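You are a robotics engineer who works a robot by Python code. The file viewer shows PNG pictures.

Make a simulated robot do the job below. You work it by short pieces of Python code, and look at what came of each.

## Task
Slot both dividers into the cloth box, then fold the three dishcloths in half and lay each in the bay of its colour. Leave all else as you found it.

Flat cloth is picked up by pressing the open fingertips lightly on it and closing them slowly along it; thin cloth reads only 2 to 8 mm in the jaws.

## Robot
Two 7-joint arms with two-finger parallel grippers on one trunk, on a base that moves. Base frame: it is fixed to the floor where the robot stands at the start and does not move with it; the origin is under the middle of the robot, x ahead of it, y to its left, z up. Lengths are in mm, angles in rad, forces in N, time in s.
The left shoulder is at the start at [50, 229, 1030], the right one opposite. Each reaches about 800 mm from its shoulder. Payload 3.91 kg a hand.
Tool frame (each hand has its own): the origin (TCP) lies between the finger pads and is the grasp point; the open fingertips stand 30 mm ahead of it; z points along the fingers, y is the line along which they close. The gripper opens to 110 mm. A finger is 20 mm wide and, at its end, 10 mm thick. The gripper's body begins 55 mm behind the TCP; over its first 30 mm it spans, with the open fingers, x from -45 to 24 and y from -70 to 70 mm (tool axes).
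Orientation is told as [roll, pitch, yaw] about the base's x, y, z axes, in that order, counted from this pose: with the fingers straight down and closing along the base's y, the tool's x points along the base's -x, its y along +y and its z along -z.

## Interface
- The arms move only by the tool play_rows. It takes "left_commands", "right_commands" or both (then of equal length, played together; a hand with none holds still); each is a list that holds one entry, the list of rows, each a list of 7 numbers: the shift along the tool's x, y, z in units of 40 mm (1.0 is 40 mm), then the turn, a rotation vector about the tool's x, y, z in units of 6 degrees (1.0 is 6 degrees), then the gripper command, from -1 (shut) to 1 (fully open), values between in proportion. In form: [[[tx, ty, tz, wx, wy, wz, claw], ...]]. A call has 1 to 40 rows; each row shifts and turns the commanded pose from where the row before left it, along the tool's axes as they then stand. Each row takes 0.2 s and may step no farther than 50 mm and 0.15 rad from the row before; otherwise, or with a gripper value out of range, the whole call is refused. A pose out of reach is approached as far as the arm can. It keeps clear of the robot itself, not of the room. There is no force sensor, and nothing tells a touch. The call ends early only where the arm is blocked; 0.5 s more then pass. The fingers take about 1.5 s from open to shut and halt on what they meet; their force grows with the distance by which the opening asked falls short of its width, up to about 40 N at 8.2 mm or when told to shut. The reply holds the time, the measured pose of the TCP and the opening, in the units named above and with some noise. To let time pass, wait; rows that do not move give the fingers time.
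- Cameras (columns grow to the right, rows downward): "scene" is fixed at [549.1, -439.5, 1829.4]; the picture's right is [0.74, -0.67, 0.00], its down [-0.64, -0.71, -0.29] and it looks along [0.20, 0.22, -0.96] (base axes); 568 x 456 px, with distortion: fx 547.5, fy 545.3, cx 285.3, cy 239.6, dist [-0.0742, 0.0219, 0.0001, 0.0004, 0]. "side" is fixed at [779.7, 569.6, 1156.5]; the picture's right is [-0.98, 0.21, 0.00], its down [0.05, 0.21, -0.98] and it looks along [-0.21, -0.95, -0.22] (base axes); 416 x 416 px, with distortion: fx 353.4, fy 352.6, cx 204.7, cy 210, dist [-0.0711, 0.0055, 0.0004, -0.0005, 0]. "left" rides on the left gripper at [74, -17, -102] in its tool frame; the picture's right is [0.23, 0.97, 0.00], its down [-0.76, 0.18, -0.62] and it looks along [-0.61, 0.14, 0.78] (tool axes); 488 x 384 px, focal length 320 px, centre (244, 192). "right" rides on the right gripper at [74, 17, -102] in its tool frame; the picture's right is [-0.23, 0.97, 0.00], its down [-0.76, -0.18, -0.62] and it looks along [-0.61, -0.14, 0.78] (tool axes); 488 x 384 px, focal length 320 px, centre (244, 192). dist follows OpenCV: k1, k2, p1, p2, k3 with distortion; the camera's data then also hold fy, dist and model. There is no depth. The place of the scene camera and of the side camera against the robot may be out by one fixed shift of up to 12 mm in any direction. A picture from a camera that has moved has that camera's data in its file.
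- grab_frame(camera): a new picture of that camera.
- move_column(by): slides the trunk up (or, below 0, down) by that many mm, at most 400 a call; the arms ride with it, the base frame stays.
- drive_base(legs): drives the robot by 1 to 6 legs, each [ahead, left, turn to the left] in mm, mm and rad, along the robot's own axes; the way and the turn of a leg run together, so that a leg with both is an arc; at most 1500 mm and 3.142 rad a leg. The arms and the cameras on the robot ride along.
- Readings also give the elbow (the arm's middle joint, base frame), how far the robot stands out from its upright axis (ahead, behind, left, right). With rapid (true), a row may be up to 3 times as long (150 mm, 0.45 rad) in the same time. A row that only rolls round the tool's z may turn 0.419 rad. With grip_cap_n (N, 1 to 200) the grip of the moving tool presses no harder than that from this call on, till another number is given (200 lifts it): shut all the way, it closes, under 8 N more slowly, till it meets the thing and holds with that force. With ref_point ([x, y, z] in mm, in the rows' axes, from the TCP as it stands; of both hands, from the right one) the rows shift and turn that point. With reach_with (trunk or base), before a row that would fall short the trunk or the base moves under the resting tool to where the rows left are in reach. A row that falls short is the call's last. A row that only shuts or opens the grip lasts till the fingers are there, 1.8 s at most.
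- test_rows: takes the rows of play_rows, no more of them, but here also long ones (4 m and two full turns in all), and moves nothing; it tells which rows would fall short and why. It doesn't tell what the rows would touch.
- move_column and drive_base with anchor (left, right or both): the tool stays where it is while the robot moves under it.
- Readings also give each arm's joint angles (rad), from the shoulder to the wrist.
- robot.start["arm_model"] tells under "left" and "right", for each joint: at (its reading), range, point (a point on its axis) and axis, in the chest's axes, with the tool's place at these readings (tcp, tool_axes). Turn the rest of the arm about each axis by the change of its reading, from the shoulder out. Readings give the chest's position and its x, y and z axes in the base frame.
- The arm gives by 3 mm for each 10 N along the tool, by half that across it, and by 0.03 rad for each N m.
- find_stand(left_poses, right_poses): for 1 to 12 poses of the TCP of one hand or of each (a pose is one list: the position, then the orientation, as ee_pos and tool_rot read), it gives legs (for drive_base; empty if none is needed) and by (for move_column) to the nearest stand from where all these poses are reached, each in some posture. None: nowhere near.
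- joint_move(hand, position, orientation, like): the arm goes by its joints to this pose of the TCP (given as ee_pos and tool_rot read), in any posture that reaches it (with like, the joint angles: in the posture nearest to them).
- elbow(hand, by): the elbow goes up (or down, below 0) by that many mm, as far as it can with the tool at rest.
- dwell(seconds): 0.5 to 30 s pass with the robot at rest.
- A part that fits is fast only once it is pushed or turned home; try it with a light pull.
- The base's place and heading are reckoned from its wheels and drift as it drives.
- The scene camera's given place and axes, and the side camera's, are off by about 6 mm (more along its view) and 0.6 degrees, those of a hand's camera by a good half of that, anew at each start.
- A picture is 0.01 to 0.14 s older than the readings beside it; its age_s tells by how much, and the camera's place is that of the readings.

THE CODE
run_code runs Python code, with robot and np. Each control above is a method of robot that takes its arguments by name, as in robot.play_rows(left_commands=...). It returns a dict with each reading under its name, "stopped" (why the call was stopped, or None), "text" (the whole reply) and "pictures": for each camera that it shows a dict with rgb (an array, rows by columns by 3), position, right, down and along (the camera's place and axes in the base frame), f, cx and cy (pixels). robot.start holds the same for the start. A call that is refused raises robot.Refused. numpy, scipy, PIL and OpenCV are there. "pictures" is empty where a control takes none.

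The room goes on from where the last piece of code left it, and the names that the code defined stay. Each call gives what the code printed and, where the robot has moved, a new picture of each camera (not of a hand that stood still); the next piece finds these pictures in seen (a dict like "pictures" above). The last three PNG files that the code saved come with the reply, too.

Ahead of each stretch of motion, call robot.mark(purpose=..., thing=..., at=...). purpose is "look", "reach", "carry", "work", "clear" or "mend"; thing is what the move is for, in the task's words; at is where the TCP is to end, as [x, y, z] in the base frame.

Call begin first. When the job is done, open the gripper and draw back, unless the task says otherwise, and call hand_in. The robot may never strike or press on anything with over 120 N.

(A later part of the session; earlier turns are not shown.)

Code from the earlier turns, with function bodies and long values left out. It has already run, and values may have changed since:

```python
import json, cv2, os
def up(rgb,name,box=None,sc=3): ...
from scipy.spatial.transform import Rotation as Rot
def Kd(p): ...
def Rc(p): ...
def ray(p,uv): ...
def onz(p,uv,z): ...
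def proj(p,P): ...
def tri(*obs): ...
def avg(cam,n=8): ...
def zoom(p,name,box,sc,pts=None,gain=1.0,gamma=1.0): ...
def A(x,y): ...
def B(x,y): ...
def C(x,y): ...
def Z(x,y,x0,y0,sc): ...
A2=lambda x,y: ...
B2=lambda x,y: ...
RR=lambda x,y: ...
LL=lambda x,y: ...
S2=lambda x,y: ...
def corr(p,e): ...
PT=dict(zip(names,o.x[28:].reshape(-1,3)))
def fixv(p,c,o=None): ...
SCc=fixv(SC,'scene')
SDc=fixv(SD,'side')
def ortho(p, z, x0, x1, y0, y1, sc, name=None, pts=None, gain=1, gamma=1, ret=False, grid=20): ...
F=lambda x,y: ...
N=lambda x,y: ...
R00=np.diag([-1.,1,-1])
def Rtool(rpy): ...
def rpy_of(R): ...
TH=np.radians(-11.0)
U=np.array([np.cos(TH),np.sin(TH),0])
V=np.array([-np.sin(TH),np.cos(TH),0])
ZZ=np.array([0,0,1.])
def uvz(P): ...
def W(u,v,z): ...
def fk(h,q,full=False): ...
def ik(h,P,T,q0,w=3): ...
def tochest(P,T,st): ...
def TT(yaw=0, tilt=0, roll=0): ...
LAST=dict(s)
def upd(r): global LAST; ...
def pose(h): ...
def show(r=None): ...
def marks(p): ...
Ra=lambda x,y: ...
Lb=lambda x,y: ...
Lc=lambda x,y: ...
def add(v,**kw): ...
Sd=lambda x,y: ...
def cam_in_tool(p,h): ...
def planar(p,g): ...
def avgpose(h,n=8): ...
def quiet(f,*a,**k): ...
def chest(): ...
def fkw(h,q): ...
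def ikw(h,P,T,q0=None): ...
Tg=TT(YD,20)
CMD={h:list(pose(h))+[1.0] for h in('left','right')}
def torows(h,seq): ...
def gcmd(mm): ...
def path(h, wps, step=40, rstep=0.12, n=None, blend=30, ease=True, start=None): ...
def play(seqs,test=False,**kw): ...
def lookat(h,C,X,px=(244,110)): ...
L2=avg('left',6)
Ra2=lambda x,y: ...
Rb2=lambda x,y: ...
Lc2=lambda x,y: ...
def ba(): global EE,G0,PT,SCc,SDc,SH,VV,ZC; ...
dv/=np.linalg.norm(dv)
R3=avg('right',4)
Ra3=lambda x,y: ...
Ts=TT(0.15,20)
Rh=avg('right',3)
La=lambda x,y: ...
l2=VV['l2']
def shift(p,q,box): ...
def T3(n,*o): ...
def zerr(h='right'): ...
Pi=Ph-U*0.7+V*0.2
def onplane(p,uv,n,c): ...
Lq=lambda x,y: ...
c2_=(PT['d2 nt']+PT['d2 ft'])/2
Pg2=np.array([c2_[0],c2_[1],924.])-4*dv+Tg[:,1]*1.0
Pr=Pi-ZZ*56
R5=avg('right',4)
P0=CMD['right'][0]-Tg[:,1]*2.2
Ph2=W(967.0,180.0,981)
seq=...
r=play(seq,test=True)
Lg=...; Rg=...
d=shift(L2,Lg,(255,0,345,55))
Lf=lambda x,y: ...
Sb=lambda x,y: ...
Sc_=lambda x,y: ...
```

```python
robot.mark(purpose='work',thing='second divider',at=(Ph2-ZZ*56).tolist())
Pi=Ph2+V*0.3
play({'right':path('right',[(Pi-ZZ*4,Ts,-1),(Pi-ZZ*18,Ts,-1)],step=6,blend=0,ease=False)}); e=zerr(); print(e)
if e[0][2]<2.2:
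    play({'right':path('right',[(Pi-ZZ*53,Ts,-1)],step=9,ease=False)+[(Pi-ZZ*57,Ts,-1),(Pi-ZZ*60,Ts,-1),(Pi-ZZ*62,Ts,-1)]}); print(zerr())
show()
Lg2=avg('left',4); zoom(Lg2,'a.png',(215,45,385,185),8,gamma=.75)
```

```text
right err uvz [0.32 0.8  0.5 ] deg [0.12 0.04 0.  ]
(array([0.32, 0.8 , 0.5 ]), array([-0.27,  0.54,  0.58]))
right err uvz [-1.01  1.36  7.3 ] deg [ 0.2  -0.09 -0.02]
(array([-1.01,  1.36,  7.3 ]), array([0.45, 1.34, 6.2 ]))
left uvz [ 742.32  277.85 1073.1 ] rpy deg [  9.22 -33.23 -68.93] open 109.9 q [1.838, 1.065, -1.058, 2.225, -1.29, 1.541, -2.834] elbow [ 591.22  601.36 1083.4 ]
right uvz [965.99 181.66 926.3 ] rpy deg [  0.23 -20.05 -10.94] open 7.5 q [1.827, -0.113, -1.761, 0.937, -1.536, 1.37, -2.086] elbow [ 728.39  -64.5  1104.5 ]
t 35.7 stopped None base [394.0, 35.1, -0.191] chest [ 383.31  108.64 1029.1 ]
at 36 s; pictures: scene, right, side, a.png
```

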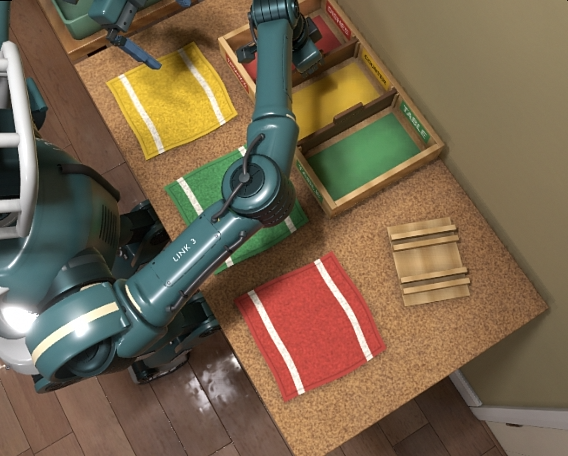

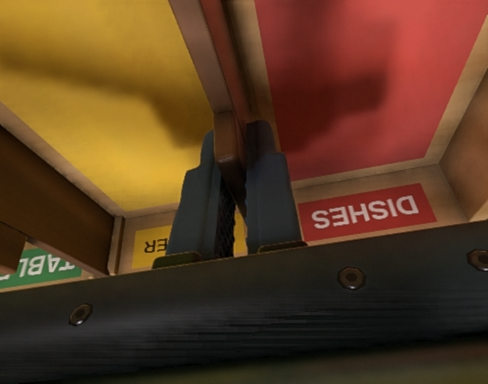

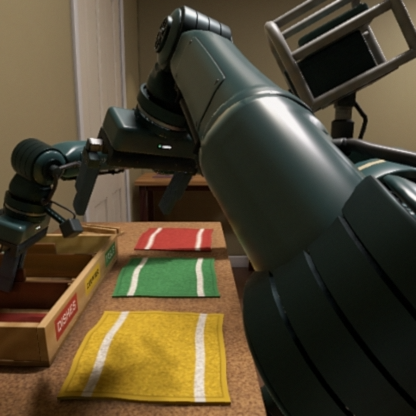

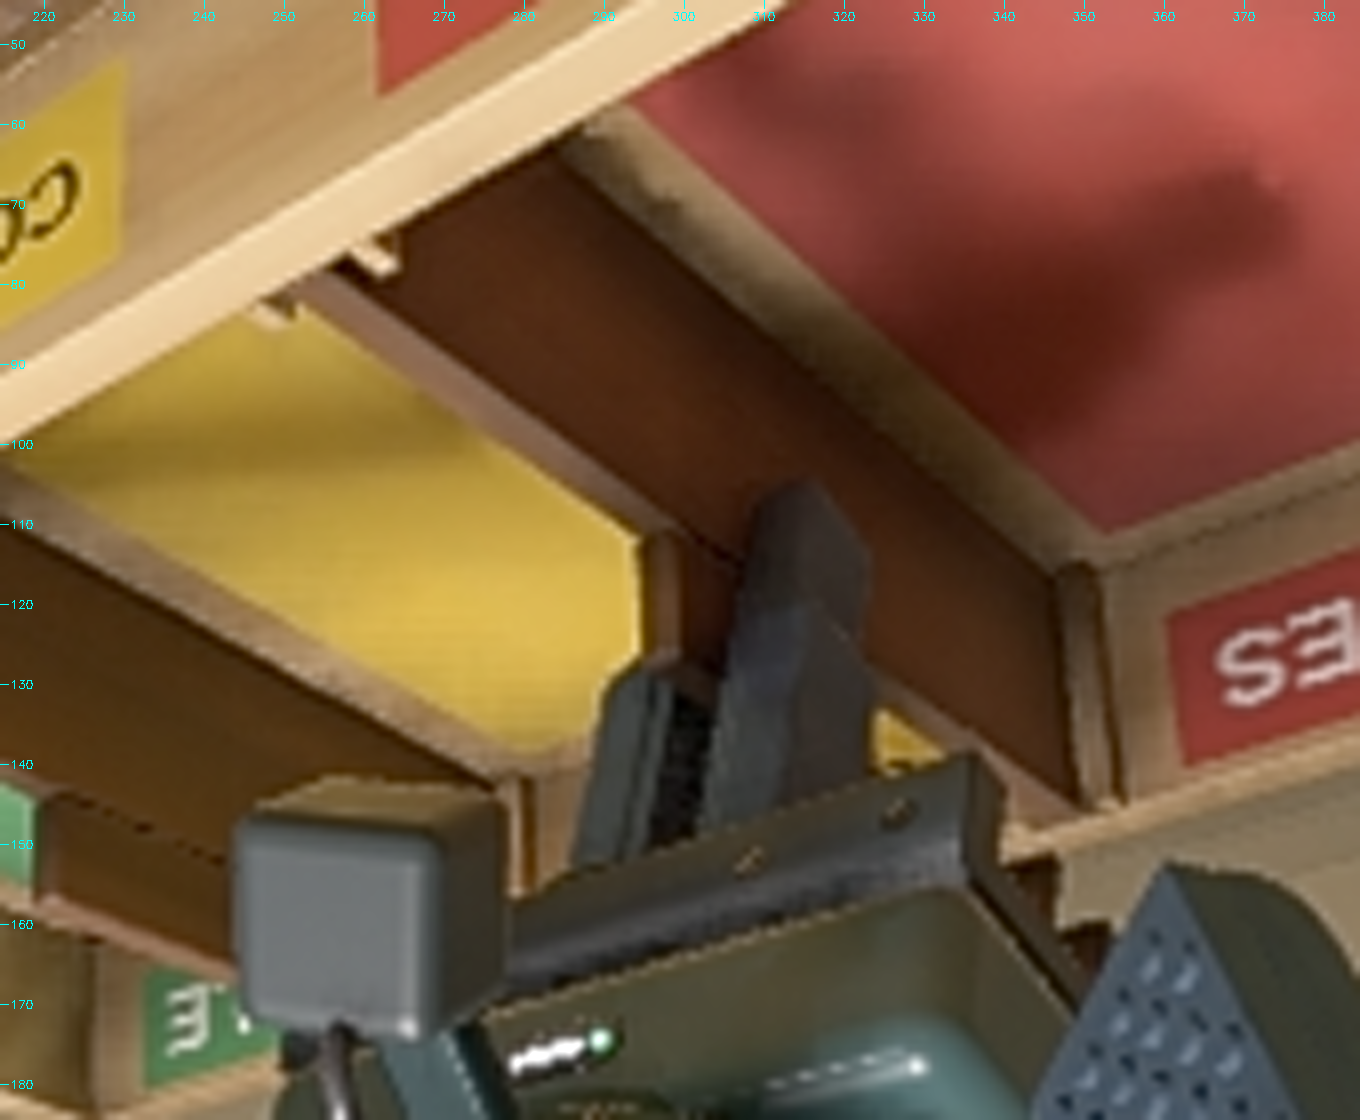

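```python
for uv in[(257,225),(263,25),(300,110)]: print('chest/head',[uvz(onplane(SDc,uv,V,vv)) for vv in(0,50,108)])
for uv in[(218,328),(205,290),(140,380),(185,370)]: print('pod',[uvz(onz(SCc,uv,z)) for z in(50,200)])
def HT(tilt,flip=False,yaw=0,roll=0):
    T=Rot.from_euler('z',TH+np.radians(yaw)).as_matrix()@Rot.from_euler('x',np.radians(roll)).as_matrix()@Rot.from_euler('y',-np.radians(tilt)).as_matrix()@R00
    return T@np.diag([-1.,-1,1]) if flip else T
def tip2tcp(Ptip,T): return Ptip-T[:,2]*30
def spheres(h,P,T,pts,op=50):
    S=[]
    for a in np.linspace(0,1,7): S.append((*(pts[1]+(pts[3]-pts[1])*a),58))
    for a in np.linspace(0,1,9): S.append((*(pts[3]+(pts[5]-pts[3])*a),45 if a<.3 or a==1 else 36))
    loc=[(0,y,-75,26) for y in(-48,-24,0,24,48)]+[(-26,0,-72,22),(0,0,-110,42),(0,0,-145,42),(76,17 if h=='right' else -17,-104,24),(50,10 if h=='right' else -10,-115,14)]
    loc+=[(0,sg*(op/2+8),z,13) for sg in(-1,1) for z in(-40,-20,0,18)]
    for x,y,z,r in loc: S.append((*(P+T@[x,y,z]),r))
    return np.array(S)
def gap(Sa,Sb):
    D=np.linalg.norm(Sa[:,None,:3]-Sb[None,:,:3],axis=2)-Sa[:,None,3]-Sb[None,:,3]; i=np.unravel_index(D.argmin(),D.shape); return round(D.min(),1),tuple(int(k) for k in i)
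QS={'left':np.array([1.9,.3,-1.7,1.5,-1.4,1.5,-2.]),'right':np.array([1.9,.3,-1.7,1.5,-1.4,1.5,1.])}
def chk(st,poses):
    out={};S={}
    for h,(P,T) in poses.items():
        q,e=ik(h,*tochest(P,T,st),QS[h]); _,_,pts,_=fk(h,q,True)
        pts=W(st[0],st[1],st[3])+pts@Rot.from_euler('z',TH+st[2]).as_matrix().T; S[h]=spheres(h,P,T,pts); print('   ',h,q,round(e,1),'elbow',uvz(pts[3]).round())
    print('    gap',gap(S['left'],S['right']))
def pair(c,tn,tf,half=64,yaw=0,roll=0):
    d=Rot.from_euler('z',np.radians(yaw)).as_matrix()@U; Tn=HT(tn,False,yaw,roll);Tf=HT(tf,True,yaw,roll)
    return {'left':(tip2tcp(c-d*half,Tn),Tn),'right':(tip2tcp(c+d*half,Tf),Tf)}
for nm,st,c,tn,tf in[('green pick',(383,108,0,1030),W(719,24,855),0,-5),('green pick',(383,108,0,1030),W(719,24,855),8,0),('green up',(383,108,0,1030),W(800,24,1020),20,12),('green bay',(383,108,0,1030),W(971,30,960),28,20),('green bay',(383,108,0,1030),W(971,-45,874),28,20),
  ('red pick',(383,-130,0,1030),W(719,-233,855),0,-5),('red bay',(383,210,0,1030),W(971,295,960),32,26),('red bay',(383,210,0,1030),W(971,220,874),30,24),('yel pick',(383,210,0,1030),W(719,281,855),0,-5),('yel bay',(383,210,0,1030),W(971,87,874),28,20)]:
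    print(nm); chk(st,pair(c,tn,tf))
```

```text
chest/head [array([537.08,  -0.  , 955.94]), array([545.67,  50.  , 969.52]), array([555.64, 108.  , 985.27])]
chest/head [array([ 538.46,   -0.  , 1345.35]), array([ 546.95,   50.  , 1331.43]), array([ 556.81,  108.  , 1315.29])]
chest/head [array([ 460.42,    0.  , 1189.65]), array([ 474.42,   50.  , 1186.73]), array([ 490.67,  108.  , 1183.33])]
pod [array([546.2 , -24.04,  50.  ]), array([552.84, -49.26, 200.  ])]
pod [array([569.9, 105.6,  50. ]), array([574.51,  69.26, 200.  ])]
pod [array([256.23, -41.66,  50.  ]), array([287.75, -65.37, 200.  ])]
pod [array([392.82, -86.32,  50.  ]), array([ 412.62, -106.2 ,  200.  ])]
green pick
    left [ 1.9  -0.02 -1.67  1.9  -1.29  1.37 -1.26] 0.1 elbow [ 727.  311. 1128.]
    right [ 1.85  0.52 -1.76  1.85 -1.27  1.49  1.29] 0.0 elbow [ 702. -258. 1102.]
    gap (np.float64(41.0), (21, 21))
green pick
    left [ 1.93 -0.05 -1.66  1.97 -1.4   1.39 -1.14] 0.1 elbow [ 722.  301. 1138.]
    right [ 1.86  0.54 -1.76  1.92 -1.35  1.45  1.35] 0.0 elbow [ 699. -263. 1106.]
    gap (np.float64(46.5), (21, 21))
green up
    left [ 2.23  0.02 -1.52  1.69 -1.26  1.59 -1.46] 0.0 elbow [ 679.  324. 1220.]
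    right [ 2.1   0.45 -1.62  1.57 -1.29  1.66  1.13] 0.0 elbow [ 683. -237. 1173.]
    gap (np.float64(48.4), (21, 21))
green bay
    left [ 2.    0.   -1.71  1.37 -1.6   1.42 -1.76] 0.0 elbow [ 716.  317. 1158.]
    right [ 1.9   0.17 -1.73  0.92 -1.49  1.43  0.74] 0.1 elbow [ 726. -155. 1126.]
    gap (np.float64(13.9), (23, 12))
green bay
    left [ 1.85 -0.25 -1.8   1.15 -1.68  1.33 -1.7 ] 0.0 elbow [ 718.  240. 1108.]
    right [ 1.78  0.41 -1.79  1.14 -1.57  1.27  0.75] 0.0 elbow [ 720. -226. 1088.]
    gap (np.float64(14.8), (15, 12))
red pick
    left [ 1.9  -0.08 -1.66  1.84 -1.28  1.38 -1.27] 0.1 elbow [ 725.   55. 1127.]
    right [ 1.85  0.58 -1.76  1.88 -1.27  1.49  1.26] 0.0 elbow [ 694. -512. 1101.]
    gap (np.float64(41.0), (21, 21))
red bay
    left [ 2.01  0.52 -1.71  1.83 -1.73  1.4  -1.81] 0.0 elbow [ 687.  577. 1145.]
    right [ 1.86 -0.38 -1.76  0.34 -1.5   1.38  0.73] 0.6 elbow [ 704.  113. 1105.]
    gap (np.float64(4.8), (23, 12))
red bay
    left [ 1.86  0.29 -1.79  1.73 -1.85  1.33 -1.64] 0.1 elbow [ 725.  508. 1112.]
    right [ 1.77 -0.01 -1.81  0.9  -1.6   1.25  0.93] 0.1 elbow [ 738.    3. 1086.]
    gap (np.float64(27.6), (23, 13))
yel pick
    left [ 1.93  0.52 -1.71  2.34 -1.32  1.39 -1.37] 0.1 elbow [ 696.  575. 1125.]
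    right [ 1.8   0.04 -1.7   1.48 -1.24  1.49  1.4 ] 0.0 elbow [ 736.  -11. 1099.]
    gap (np.float64(41.0), (21, 21))
yel bay
    left [ 1.86 -0.15 -1.8   1.28 -1.71  1.33 -1.67] 0.0 elbow [ 726.  374. 1112.]
    right [ 1.78  0.33 -1.79  1.11 -1.57  1.28  0.79] 0.0 elbow [ 726. -103. 1088.]
    gap (np.float64(18.9), (15, 12))
at 36 s; pictures: none, as the robot has not moved
```

```python
def simseq(seqs,every=2):
    n=max(len(v) for v in seqs.values()); q={h:np.array(LAST[h+'_joint angles']) for h in('left','right')}
    for i in range(n):
        S={};txt=''
        for h in q:
            P,T,g=seqs[h][min(i,len(seqs[h])-1)] if h in seqs else CMD[h]
            q[h],e=ikw(h,P,T,q[h]); pts=fkw(h,q[h])[2]; S[h]=spheres(h,P,T,pts,(g+1)*55); txt+=f' {h[0]} {uvz(P).round()} q2 {q[h][1]:.2f} q7 {q[h][6]:.2f} e {e:.1f}'
        al=np.r_[S['left'],S['right']]
        if i%every==0 or i==n-1: print(i,txt,'gap',gap(S['left'],S['right']),'umax',round((al[:,:3]@U+al[:,3]).max()))
GC=np.mean([PT[k] for k in('gNL','gFL','gFR','gNR')],0); print(uvz(GC))
# outline of the cloth in the top-down map, to find its true middle line
def mask_col(im,col):
    h=cv2.cvtColor(im,cv2.COLOR_RGB2HSV).astype(int); H,S_,Vv=h[...,0],h[...,1],h[...,2]
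    return {'g':(H>45)&(H<85)&(S_>60),'y':(H>19)&(H<32)&(S_>150),'r':((H<5)|(H>170))&(S_>120)}[col]
def uvmap(p,z,u0,u1,v0,v1,sc,name=None,pts=None,gain=1,gamma=1,grid=20,ret=False):
    q=dict(p); R=np.array([U,V,ZZ]); q['position']=R@p['position']
    for k in('right','down','along'): q[k]=R@p[k]
    return ortho(q,z,u0,u1,v0,v1,sc,name,pts,gain,gamma,ret,grid)
for col,(v0,v1) in{'g':(-100,150),'y':(150,410),'r':(-360,-105)}.items():
    im=uvmap(SCc,856,600,840,v0,v1,2,ret=True); m=mask_col(im,col)
    for u in(655,680,720,760,775):
        row=np.where(m[int((840-u)*2)-6:int((840-u)*2)+6].mean(0)>.3)[0]
        if len(row): print(col,u,v1-row.min()/2,v1-row.max()/2,'mid',v1-(row.min()+row.max())/4)
OP=52
cG=W(719,22,856+45)
tg=pair(cG,0,-3)
Pr=Pi-ZZ*55
rel=[(Pr,Ts,-1),(Pr,Ts,gcmd(22)),(Pr,Ts,gcmd(36)),(Pr+ZZ*12,Ts,gcmd(40))]
sr=rel+path('right',[(W(950,172,1000),Ts,gcmd(44)),(W(890,90,1030),HT(10,False,-30),gcmd(OP)),(W(830,30,1010),HT(0,False,-120),gcmd(OP)),(W(785,22,975),HT(-3,False,-175),gcmd(OP)),(*tg['right'],gcmd(OP))],start=rel[-1],step=36,rstep=.135,blend=20)
sl=path('left',[(W(690,260,1030),HT(8,False,-30),gcmd(80)),(W(660,120,985),HT(0),gcmd(OP)),(*tg['left'],gcmd(OP))],n=22,blend=25)
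sl=[tuple(CMD['left'])]*(len(sr)-len(sl))+sl
print(len(sr)); seq={'left':sl,'right':sr}; simseq(seq); play(seq,test=True)
```

```text
[719.09  24.18 856.03]
g 680 121.5 -75.5 mid 23.0
g 720 120.5 -79.0 mid 20.75
g 760 117.5 -78.5 mid 19.5
g 775 117.0 -77.0 mid 20.0
y 680 382.5 181.5 mid 282.0
y 720 379.5 176.5 mid 278.0
y 760 375.5 176.0 mid 275.75
y 775 374.5 198.0 mid 286.25
r 655 -132.5 -325.5 mid -229.0
r 680 -133.0 -330.0 mid -231.5
r 720 -136.5 -336.5 mid -236.5
r 760 -142.0 -337.5 mid -239.75
r 775 -143.5 -309.5 mid -226.5
31
0  l [ 744.  279. 1073.] q2 1.07 q7 -2.84 e 0.0 r [967. 180. 926.] q2 -0.11 q7 -2.08 e 0.0 gap (np.float64(107.3), (33, 24)) umax 989
2  l [ 744.  279. 1073.] q2 1.07 q7 -2.84 e 0.0 r [967. 180. 926.] q2 -0.11 q7 -2.08 e 0.0 gap (np.float64(107.3), (33, 24)) umax 989
4  l [ 744.  279. 1073.] q2 1.07 q7 -2.84 e 0.0 r [962. 178. 955.] q2 -0.10 q7 -2.10 e 0.0 gap (np.float64(95.9), (33, 24)) umax 984
6  l [ 744.  279. 1073.] q2 1.07 q7 -2.84 e 0.0 r [ 940.  158. 1005.] q2 -0.04 q7 -2.00 e 0.0 gap (np.float64(94.7), (33, 24)) umax 964
8  l [ 744.  279. 1073.] q2 1.07 q7 -2.84 e 0.0 r [ 911.  118. 1020.] q2 0.08 q7 -1.73 e 0.0 gap (np.float64(112.7), (33, 24)) umax 940
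10  l [ 734.  276. 1066.] q2 1.03 q7 -2.72 e 0.0 r [ 887.   87. 1029.] q2 0.17 q7 -1.47 e 0.0 gap (np.float64(117.4), (21, 24)) umax 930
12  l [ 722.  271. 1056.] q2 0.97 q7 -2.56 e 0.0 r [ 877.   77. 1026.] q2 0.20 q7 -1.19 e 0.0 gap (np.float64(118.3), (21, 24)) umax 931
14  l [ 710.  267. 1046.] q2 0.92 q7 -2.41 e 0.0 r [ 867.   67. 1022.] q2 0.24 q7 -0.91 e 0.0 gap (np.float64(127.4), (21, 24)) umax 930
16  l [ 698.  263. 1036.] q2 0.87 q7 -2.27 e 0.0 r [ 856.   56. 1019.] q2 0.29 q7 -0.64 e 0.0 gap (np.float64(143.0), (21, 24)) umax 926
18  l [ 687.  246. 1026.] q2 0.78 q7 -2.08 e 0.0 r [ 846.   46. 1015.] q2 0.34 q7 -0.37 e 0.0 gap (np.float64(155.6), (16, 16)) umax 918
20  l [ 679.  209. 1014.] q2 0.65 q7 -1.85 e 0.0 r [ 836.   36. 1012.] q2 0.39 q7 -0.10 e 0.0 gap (np.float64(122.4), (16, 16)) umax 906
22  l [ 671.  172. 1002.] q2 0.51 q7 -1.63 e 0.0 r [ 825.   29. 1006.] q2 0.43 q7 0.18 e 0.0 gap (np.float64(93.0), (16, 16)) umax 907
24  l [663. 135. 990.] q2 0.37 q7 -1.44 e 0.0 r [812.  27. 996.] q2 0.46 q7 0.48 e 0.0 gap (np.float64(68.4), (21, 16)) umax 904
26  l [659.  95. 971.] q2 0.24 q7 -1.34 e 0.0 r [799.  25. 986.] q2 0.47 q7 0.77 e 0.0 gap (np.float64(50.9), (21, 16)) umax 896
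28  l [657.  53. 948.] q2 0.09 q7 -1.30 e 0.0 r [787.  22. 975.] q2 0.48 q7 1.07 e 0.0 gap (np.float64(38.5), (15, 15)) umax 884
30  l [655.  22. 931.] q2 -0.01 q7 -1.29 e 0.0 r [785.  22. 931.] q2 0.46 q7 1.17 e 0.0 gap (np.float64(37.4), (21, 21)) umax 890
every row is in reach
at 36 s; pictures: scene, side
```

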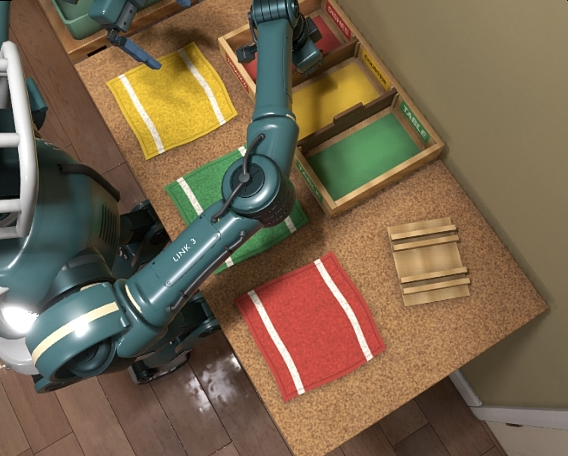

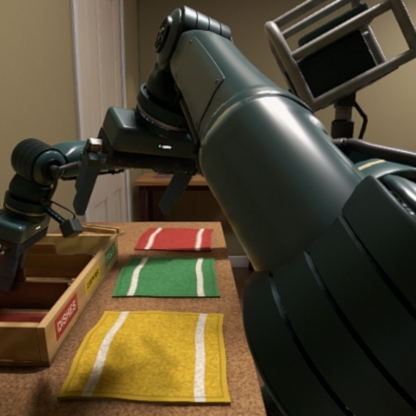

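```python
tg=pair(W(719,23,856+22),0,-3)
sr=rel+path('right',[(W(950,172,1000),Ts,gcmd(44)),(W(890,90,1030),HT(10,False,-35),gcmd(OP)),(W(830,30,1005),HT(0,False,-125),gcmd(OP)),(W(787,23,960),HT(-3,False,-175),gcmd(OP)),(*tg['right'],gcmd(OP))],start=rel[-1],step=34,rstep=.135,blend=20)
sl=path('left',[(W(690,260,1030),HT(8,False,-30),gcmd(80)),(W(660,110,975),HT(0),gcmd(OP)),(W(656,30,935),HT(0),gcmd(OP)),(*tg['left'],gcmd(OP))],n=22,blend=25)
sl=[tuple(CMD['left'])]*(len(sr)-len(sl))+sl
robot.mark(purpose='clear',thing='second divider',at=W(950,172,1000).tolist())
play({'right':sr[:4]})
robot.mark(purpose='reach',thing='green dishcloth',at=W(783,23,884).tolist())
play({'left':sl[4:],'right':sr[4:]}); show()
La_=avg('left',3);Ra_=avg('right',3)
uvmap(fixv(La_,'left'),856,580,860,-120,160,3,'a.png',pts=[uvz(PT[k]) for k in('gNL','gFL','gFR','gNR')]); uvmap(fixv(Ra_,'right'),856,580,860,-120,160,3,'b.png',pts=[uvz(PT[k]) for k in('gNL','gFL','gFR','gNR')])
```

```text
right err uvz [-1.28 -0.94  1.1 ] deg [ 0.13  0.1  -0.17]
left err uvz [-1.08 -0.51  2.3 ] deg [-0.19 -0.08  0.06]
right err uvz [-0.34 -0.04  0.74] deg [-0.17  0.01 -0.14]
left uvz [653.92  22.49 910.3 ] rpy deg [ -0.17  -0.11 -10.94] open 52.9 q [1.906, -0.012, -1.588, 1.885, -1.258, 1.449, -1.267] elbow [ 726.29  315.27 1130.5 ]
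right uvz [784.23  22.96 908.7 ] rpy deg [  0.17  -2.98 168.85] open 51.6 q [2.171, 0.454, -2.056, 1.871, -1.044, 1.278, 1.197] elbow [ 672.39 -240.22 1183.6 ]
t 43.3 stopped None base [394.0, 35.1, -0.191] chest [ 382.11  107.99 1028.3 ]
at 43 s; pictures: scene, right, left, side, a.png, b.png
```

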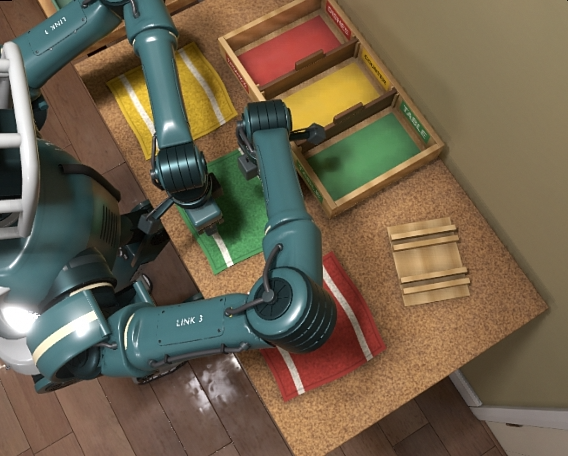

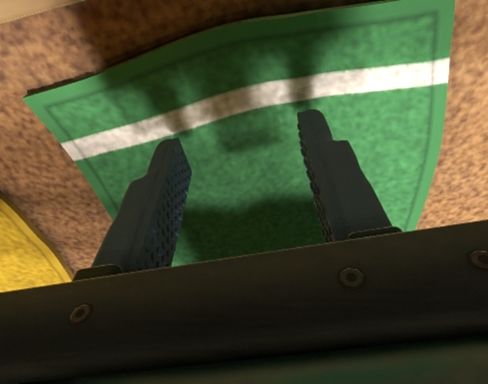

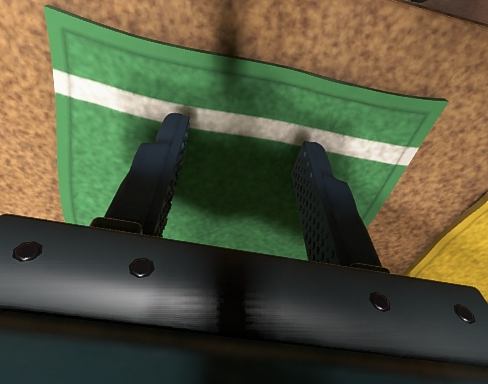

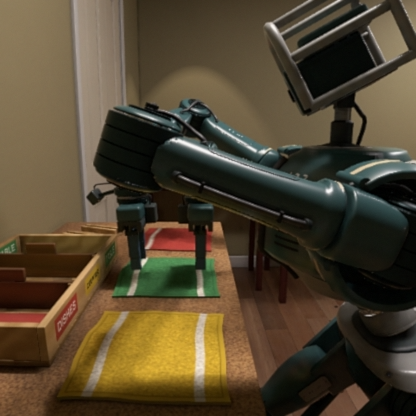

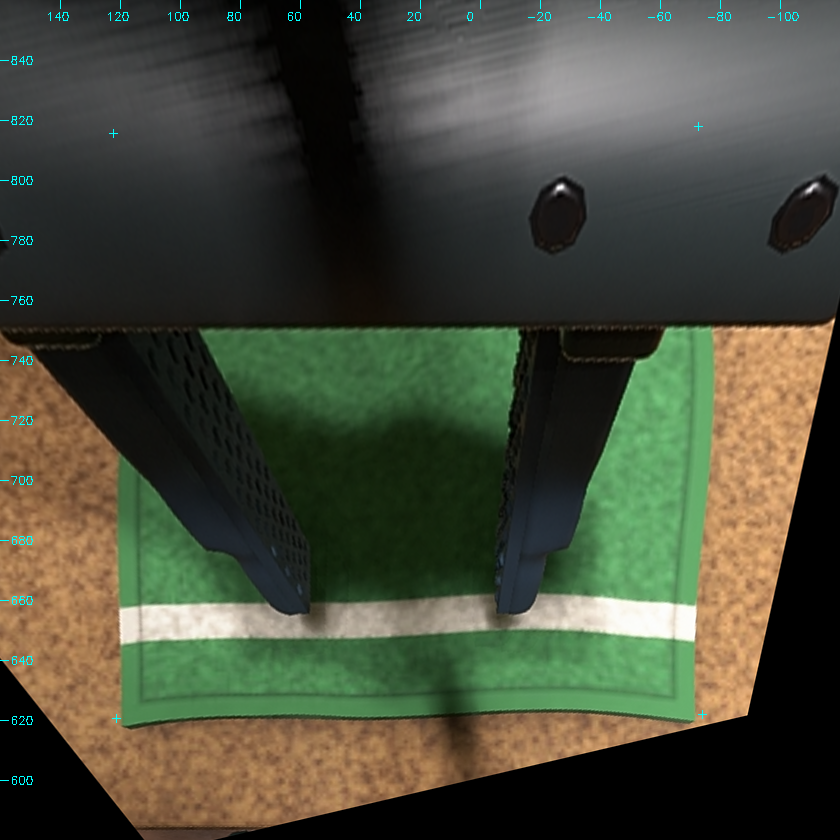

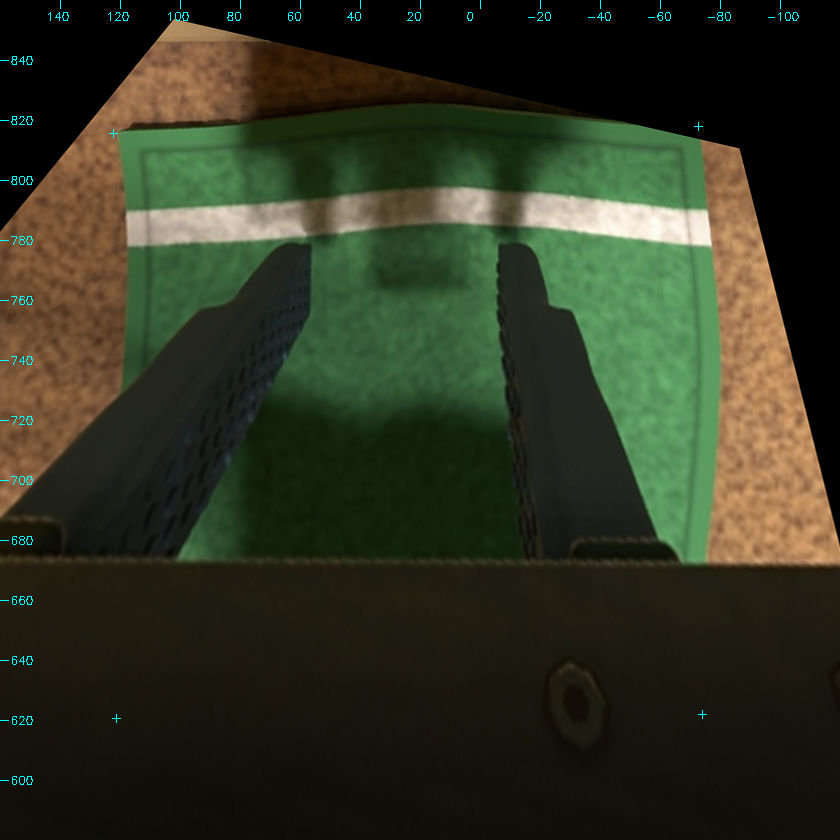

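```python
def both(c,tn,tf,g,half=65,yaw=0,roll=0,lean=0,dz=(0,0)):
    d=Rot.from_euler('z',np.radians(yaw)).as_matrix()@U; Tn=HT(tn,False,yaw,roll-lean);Tf=HT(tf,True,yaw,roll+lean)
    return {'left':(tip2tcp(c-d*half+ZZ*dz[0],Tn),Tn,g),'right':(tip2tcp(c+d*half+ZZ*dz[1],Tf),Tf,g)}
def seq2(L): return {h:[x[h] for x in L] for h in('left','right')}
def tipz():
    out=[]
    for h in('left','right'):
        P,T=pose(h); Pf,Tf,_=fkw(h,LAST[h+'_joint angles']); out.append(((P+30*T[:,2])[2].round(1),(Pf+30*Tf[:,2])[2].round(1),(CMD[h][0]+30*CMD[h][1][:,2])[2].round(1)))
    return np.array(out)
print(tipz())
play(seq2([both(W(720.5,23,z),0,-1,gcmd(OP)) for z in(868,859,854,851,851)])); print(tipz())
```

```text
[[880.3 879.8 878. ]
 [878.7 878.8 878. ]]
left err uvz [-1.03 -0.71  2.7 ] deg [-0.19 -0.08  0.06]
right err uvz [-1.39 -0.57  3.1 ] deg [-0.06 -0.01 -0.03]
[[853.7 853.4 851. ]
 [854.1 853.4 851. ]]
at 45 s; pictures: scene, right, left, side
```

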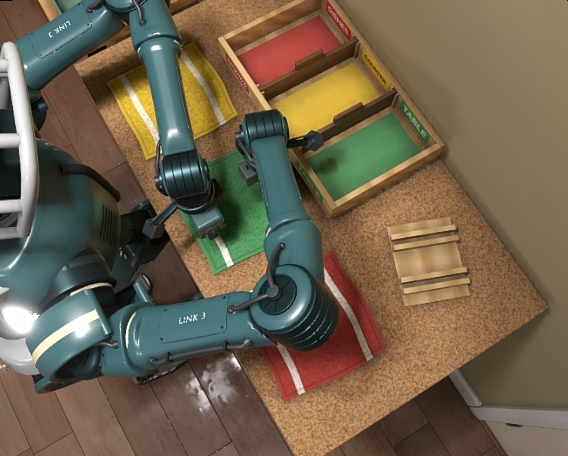

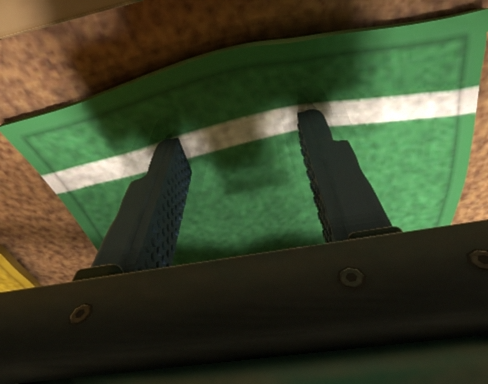

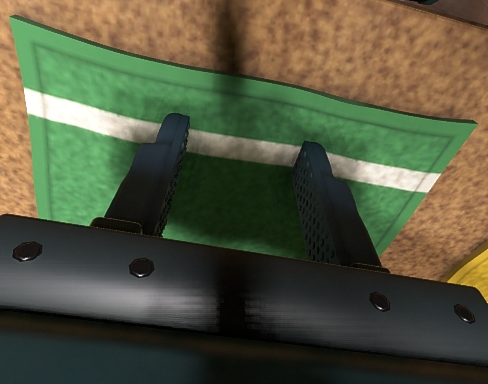

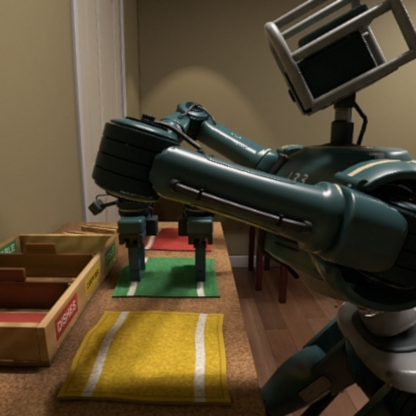

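```python
robot.mark(purpose='work',thing='green dishcloth',at=W(785,23,881).tolist())
c=W(720.5,23,850.5)
play(seq2([both(c,0,-1,gcmd(o)) for o in(46,40,34,28,22,16,10,4,0,0)])); print(tipz()); show()
zoom(avg('side',3),'a.png',(90,200,240,320),7,gamma=.7)
```

```text
left err uvz [-1.64 -1.24  2.6 ] deg [-0.25 -0.07 -0.12]
right err uvz [-0.67  0.99  2.8 ] deg [-0.3  -0.32  0.03]
[[853.1 852.8 850.5]
 [853.3 853.4 850.5]]
left uvz [653.86  21.76 883.1 ] rpy deg [ -0.23  -0.11 -11.12] open 5.8 q [1.862, -0.023, -1.639, 1.899, -1.319, 1.407, -1.255] elbow [ 731.    313.03 1114.1 ]
right uvz [785.35  23.99 883.3 ] rpy deg [  0.23  -0.63 169.02] open 4.3 q [2.14, 0.442, -2.089, 1.906, -1.129, 1.206, 1.241] elbow [ 679.36 -237.84 1172.1 ]
t 53.1 stopped None base [394.0, 35.1, -0.191] chest [ 381.76  108.23 1028.3 ]
at 53 s; pictures: scene, right, left, side, a.png
```

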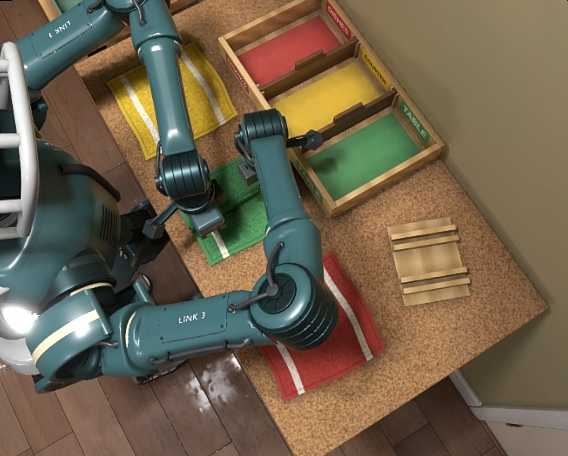

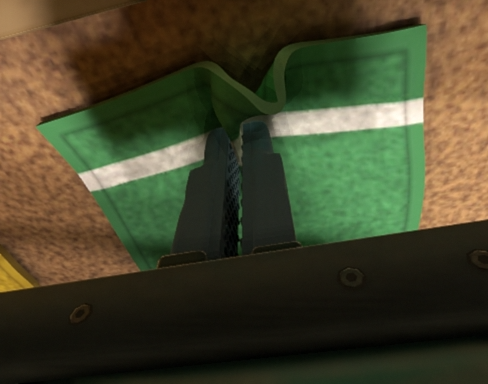

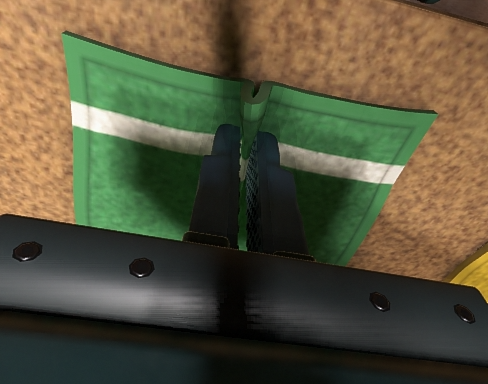

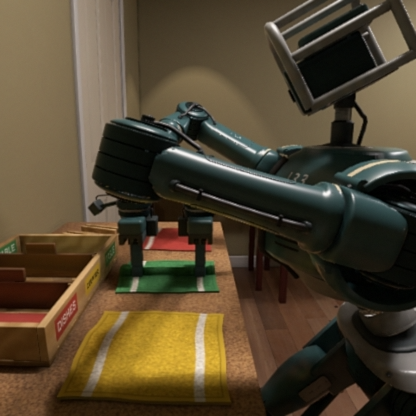

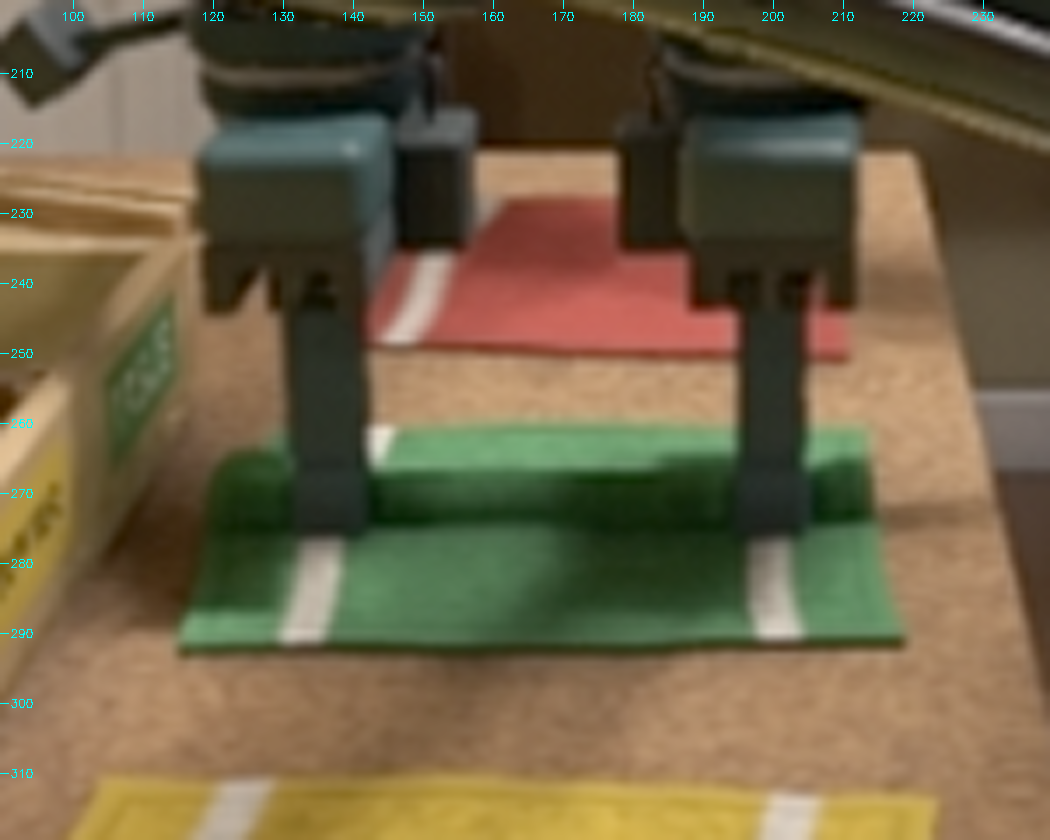

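```python
def lerpseq(keys,ns):
    # keys: list of param tuples (u,v,z,tn,tf,g,yaw,roll,lean,half); ns rows per leg
    out=[]
    for a,b,n in zip(keys[:-1],keys[1:],ns):
        for i in range(1,n+1):
            k=np.array(a,float)+(np.array(b,float)-np.array(a,float))*i/n
            out.append(both(W(*k[:3]),k[3],k[4],k[5],k[9],k[6],k[7],k[8]))
    return seq2(out)
K=lambda u,v,z,tn,tf,g=-1,yaw=0,roll=0,lean=0,half=65:(u,v,z,tn,tf,g,yaw,roll,lean,half)
k0=K(720.5,23,850.5,0,-1); k1=K(720.5,23,865,0,-1); k2=K(721,23,950,2,0); k3=K(728,23,1020,8,5)
seq=lerpseq([k0,k1,k2,k3],[2,5,3]); play(seq); show()
SDx=avg('side',3); zoom(SDx,'a.png',(70,150,260,320),6,gamma=.7)
```

```text
left err uvz [-0.12 -1.01  1.09] deg [-0.18 -0.04 -0.25]
right err uvz [-1.    2.79 -1.39] deg [0.1  0.23 0.14]
left uvz [ 658.71   21.99 1050.8 ] rpy deg [ -0.17  -8.08 -11.23] open 5.8 q [2.147, -0.012, -1.36, 1.724, -1.107, 1.688, -1.335] elbow [ 690.08  314.45 1201.6 ]
right uvz [ 789.38   25.79 1048.5 ] rpy deg [ -0.06   4.76 169.14] open 4.3 q [2.384, 0.463, -1.906, 1.733, -0.932, 1.508, 1.138] elbow [ 637.36 -240.3  1229.8 ]
t 56.3 stopped None base [394.0, 35.1, -0.191] chest [ 382.22  109.03 1030.6 ]
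at 57 s; pictures: scene, right, left, side, a.png
```

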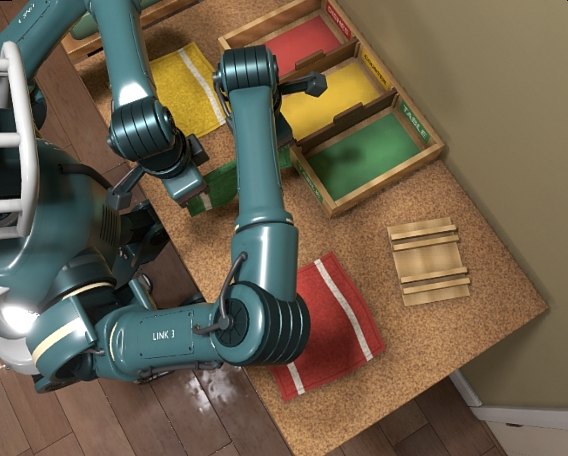

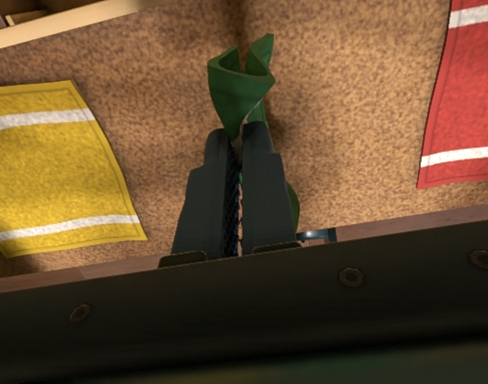

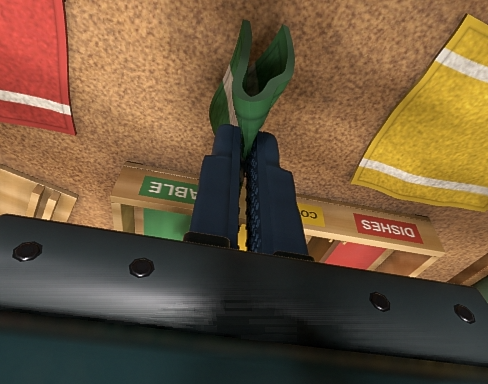

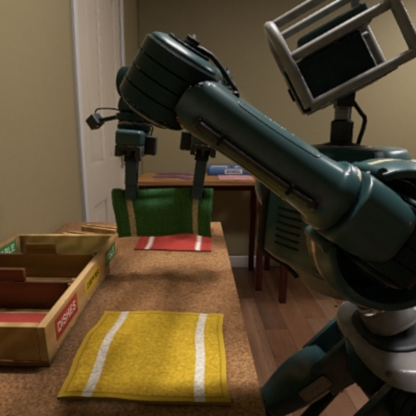

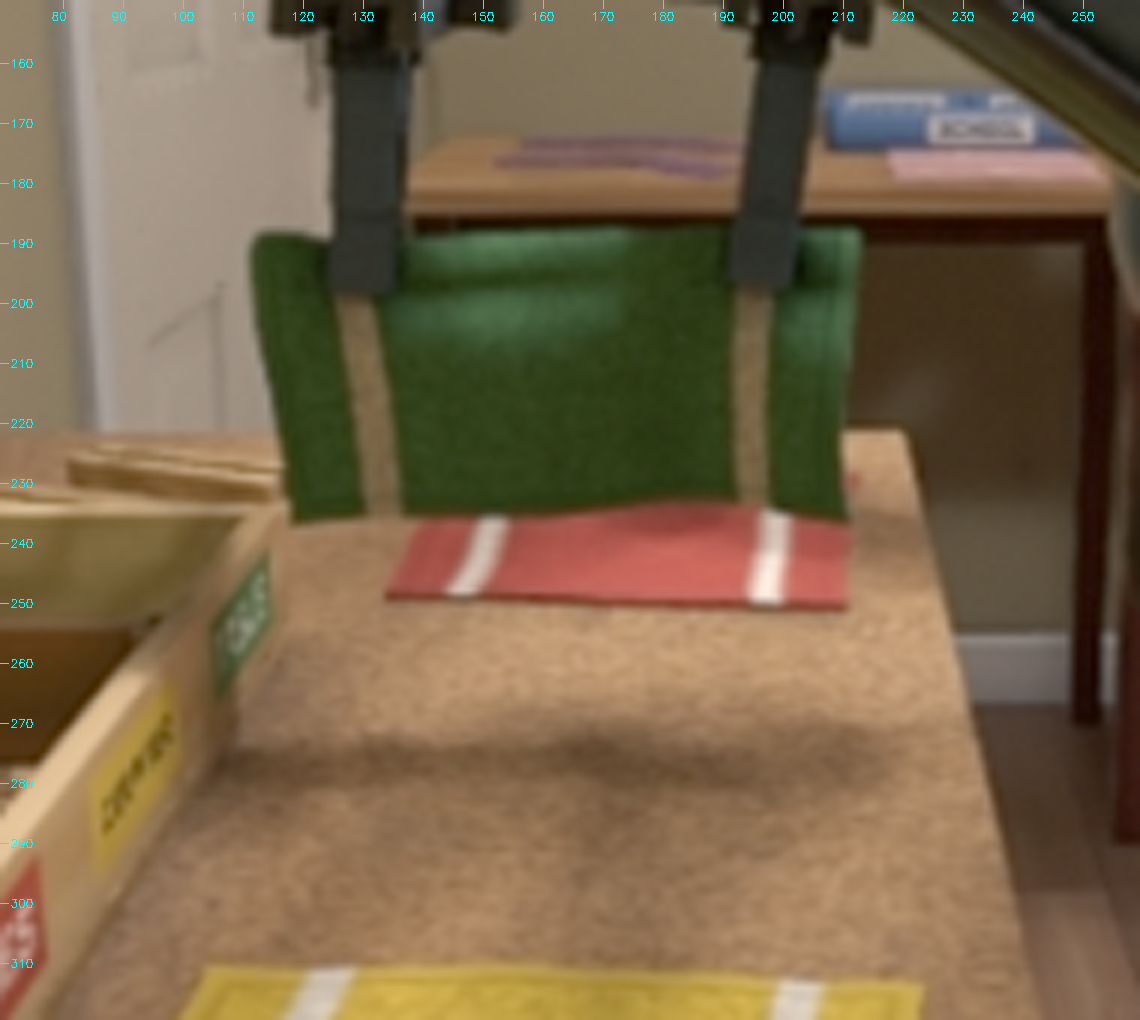

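```python
k4=K(900,16,1015,18,15,lean=3); k5=K(964,16,1000,22,20,lean=5); k6=K(970,18,955,23,20,lean=5)
carry=lerpseq([k3,K(745,22,1021,9,6,lean=.3),k4,k5,k6],[1,5,3,3])
k7=K(970,24,936,23,20,lean=5); k8=K(970,-44,874,23,20,lean=5)
lay=lerpseq([k6,k7,k8],[2,6])
full={h:carry[h]+lay[h] for h in carry}; simseq(full,3); r=play(full,test=True)
if 'every row' in r['text']:
    robot.mark(purpose='carry',thing='green dishcloth',at=W(1025,-44,902).tolist())
    play(carry); show()
    zoom(avg('side',3),'a.png',(0,150,150,310),7,gamma=.7)
```

```text
0  l [ 675.   22. 1051.] q2 -0.00 q7 -1.38 e 0.0 r [ 807.   22. 1051.] q2 0.46 q7 1.10 e 0.0 gap (np.float64(40.0), (21, 21)) umax 896
3  l [ 766.   19. 1046.] q2 0.01 q7 -1.59 e 0.0 r [ 897.   17. 1047.] q2 0.38 q7 0.93 e 0.0 gap (np.float64(35.7), (15, 13)) umax 975
6  l [ 846.   18. 1038.] q2 -0.01 q7 -1.78 e 0.0 r [ 978.   14. 1039.] q2 0.28 q7 0.76 e 0.0 gap (np.float64(26.7), (23, 13)) umax 1045
9  l [ 890.   19. 1013.] q2 -0.01 q7 -1.83 e 0.0 r [1021.   14. 1013.] q2 0.22 q7 0.69 e 0.0 gap (np.float64(24.4), (23, 13)) umax 1081
12  l [893.  23. 973.] q2 0.02 q7 -1.79 e 0.0 r [1025.   19.  974.] q2 0.22 q7 0.72 e 0.0 gap (np.float64(29.6), (23, 13)) umax 1085
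15  l [893.   4. 943.] q2 -0.04 q7 -1.75 e 0.0 r [1025.   -1.  943.] q2 0.29 q7 0.73 e 0.0 gap (np.float64(31.3), (15, 13)) umax 1085
18  l [893. -30. 912.] q2 -0.16 q7 -1.74 e 0.0 r [1025.  -35.  912.] q2 0.37 q7 0.71 e 0.0 gap (np.float64(29.1), (15, 12)) umax 1085
19  l [893. -42. 902.] q2 -0.20 q7 -1.74 e 0.0 r [1025.  -46.  902.] q2 0.40 q7 0.70 e 0.0 gap (np.float64(28.1), (15, 12)) umax 1085
every row is in reach
left err uvz [ 0.09 -1.8   1.29] deg [0.15 0.02 0.18]
right err uvz [-0.03  0.78  0.92] deg [-0.15 -0.22  0.26]
left uvz [893.36  18.6  983.8 ] rpy deg [ -5.27 -22.86  -8.77] open 5.7 q [1.932, 0.0, -1.628, 1.311, -1.576, 1.429, -1.799] elbow [ 722.31  319.49 1138.3 ]
right uvz [1024.71   16.32  984.  ] rpy deg [ -5.21  20.17 167.48] open 4.2 q [2.007, 0.23, -1.979, 0.991, -1.216, 1.241, 0.712] elbow [ 715.47 -173.06 1151.6 ]
t 59.9 stopped None base [394.0, 35.1, -0.191] chest [ 382.02  109.   1030.7 ]
at 60 s; pictures: scene, right, left, side, a.png
```

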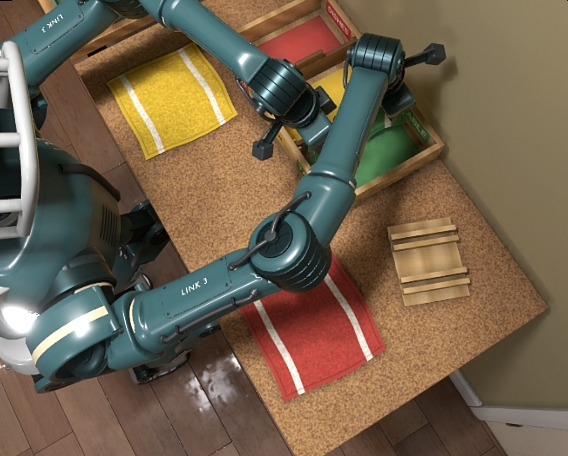

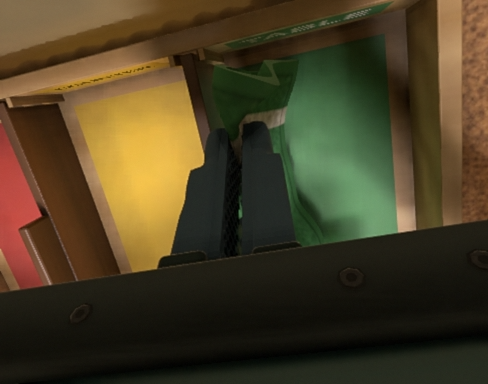

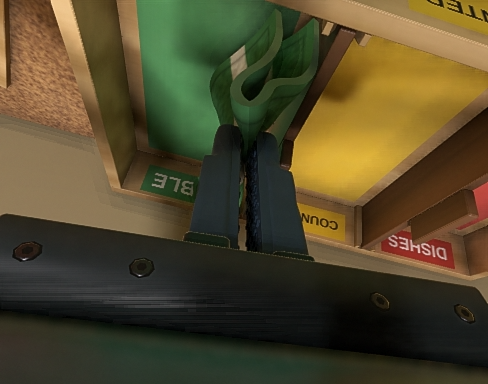

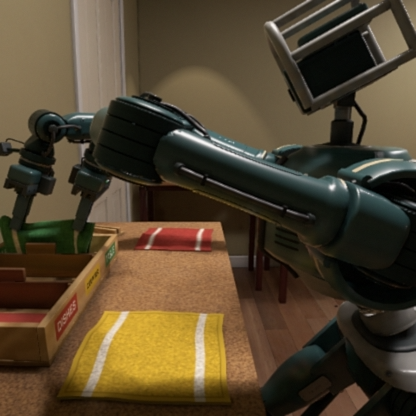

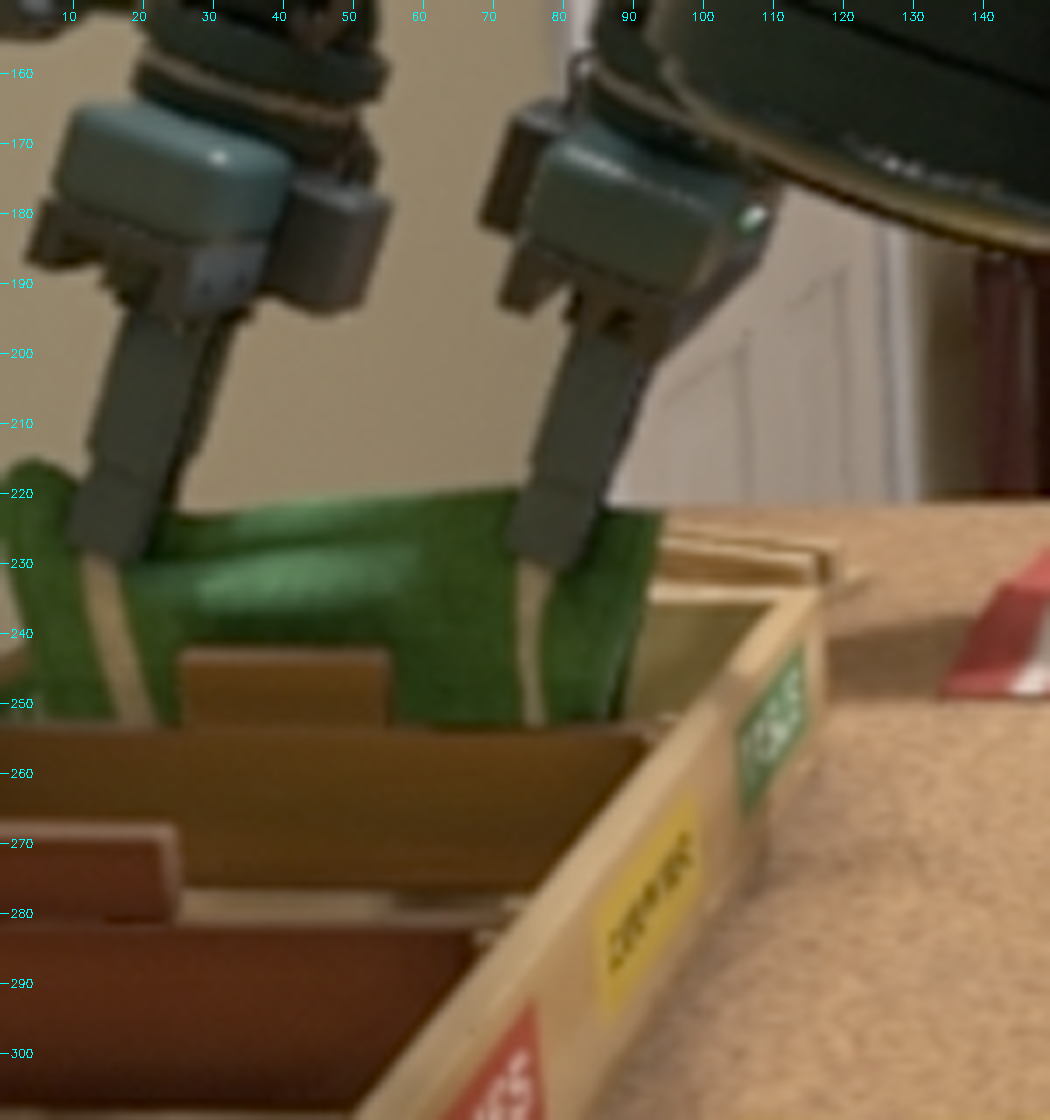

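```python
k7=K(970,25,938,23,20,lean=5); k7b=K(970,8,926,23,20,lean=5); k8=K(970,-44,876,23,20,lean=5)
play(lerpseq([k6,k7,k7b,k8],[2,2,6])); show()
La_=avg('left',3);Ra_=avg('right',3)
zoom(La_,'a.png',(100,0,440,270),4,gamma=.7);zoom(Ra_,'b.png',(40,0,380,270),4,gamma=.7)
```

```text
left err uvz [-0.89  0.21  1.79] deg [ 0.19 -0.1   0.14]
right err uvz [-0.86 -0.54 -0.88] deg [ 0.03 -0.14  0.26]
left uvz [892.39 -41.38 905.3 ] rpy deg [ -5.21 -22.98  -8.82] open 5.7 q [1.805, -0.195, -1.714, 1.154, -1.663, 1.33, -1.742] elbow [ 724.63  258.82 1095.2 ]
right uvz [1023.88  -47.    903.2 ] rpy deg [ -5.39  20.05 167.42] open 4.2 q [1.936, 0.403, -2.075, 1.169, -1.278, 1.065, 0.705] elbow [ 712.15 -223.62 1121.9 ]
t 62.4 stopped None base [394.0, 35.1, -0.191] chest [ 382.33  107.93 1029.4 ]
at 63 s; pictures: scene, right, left, side, a.png, b.png
```

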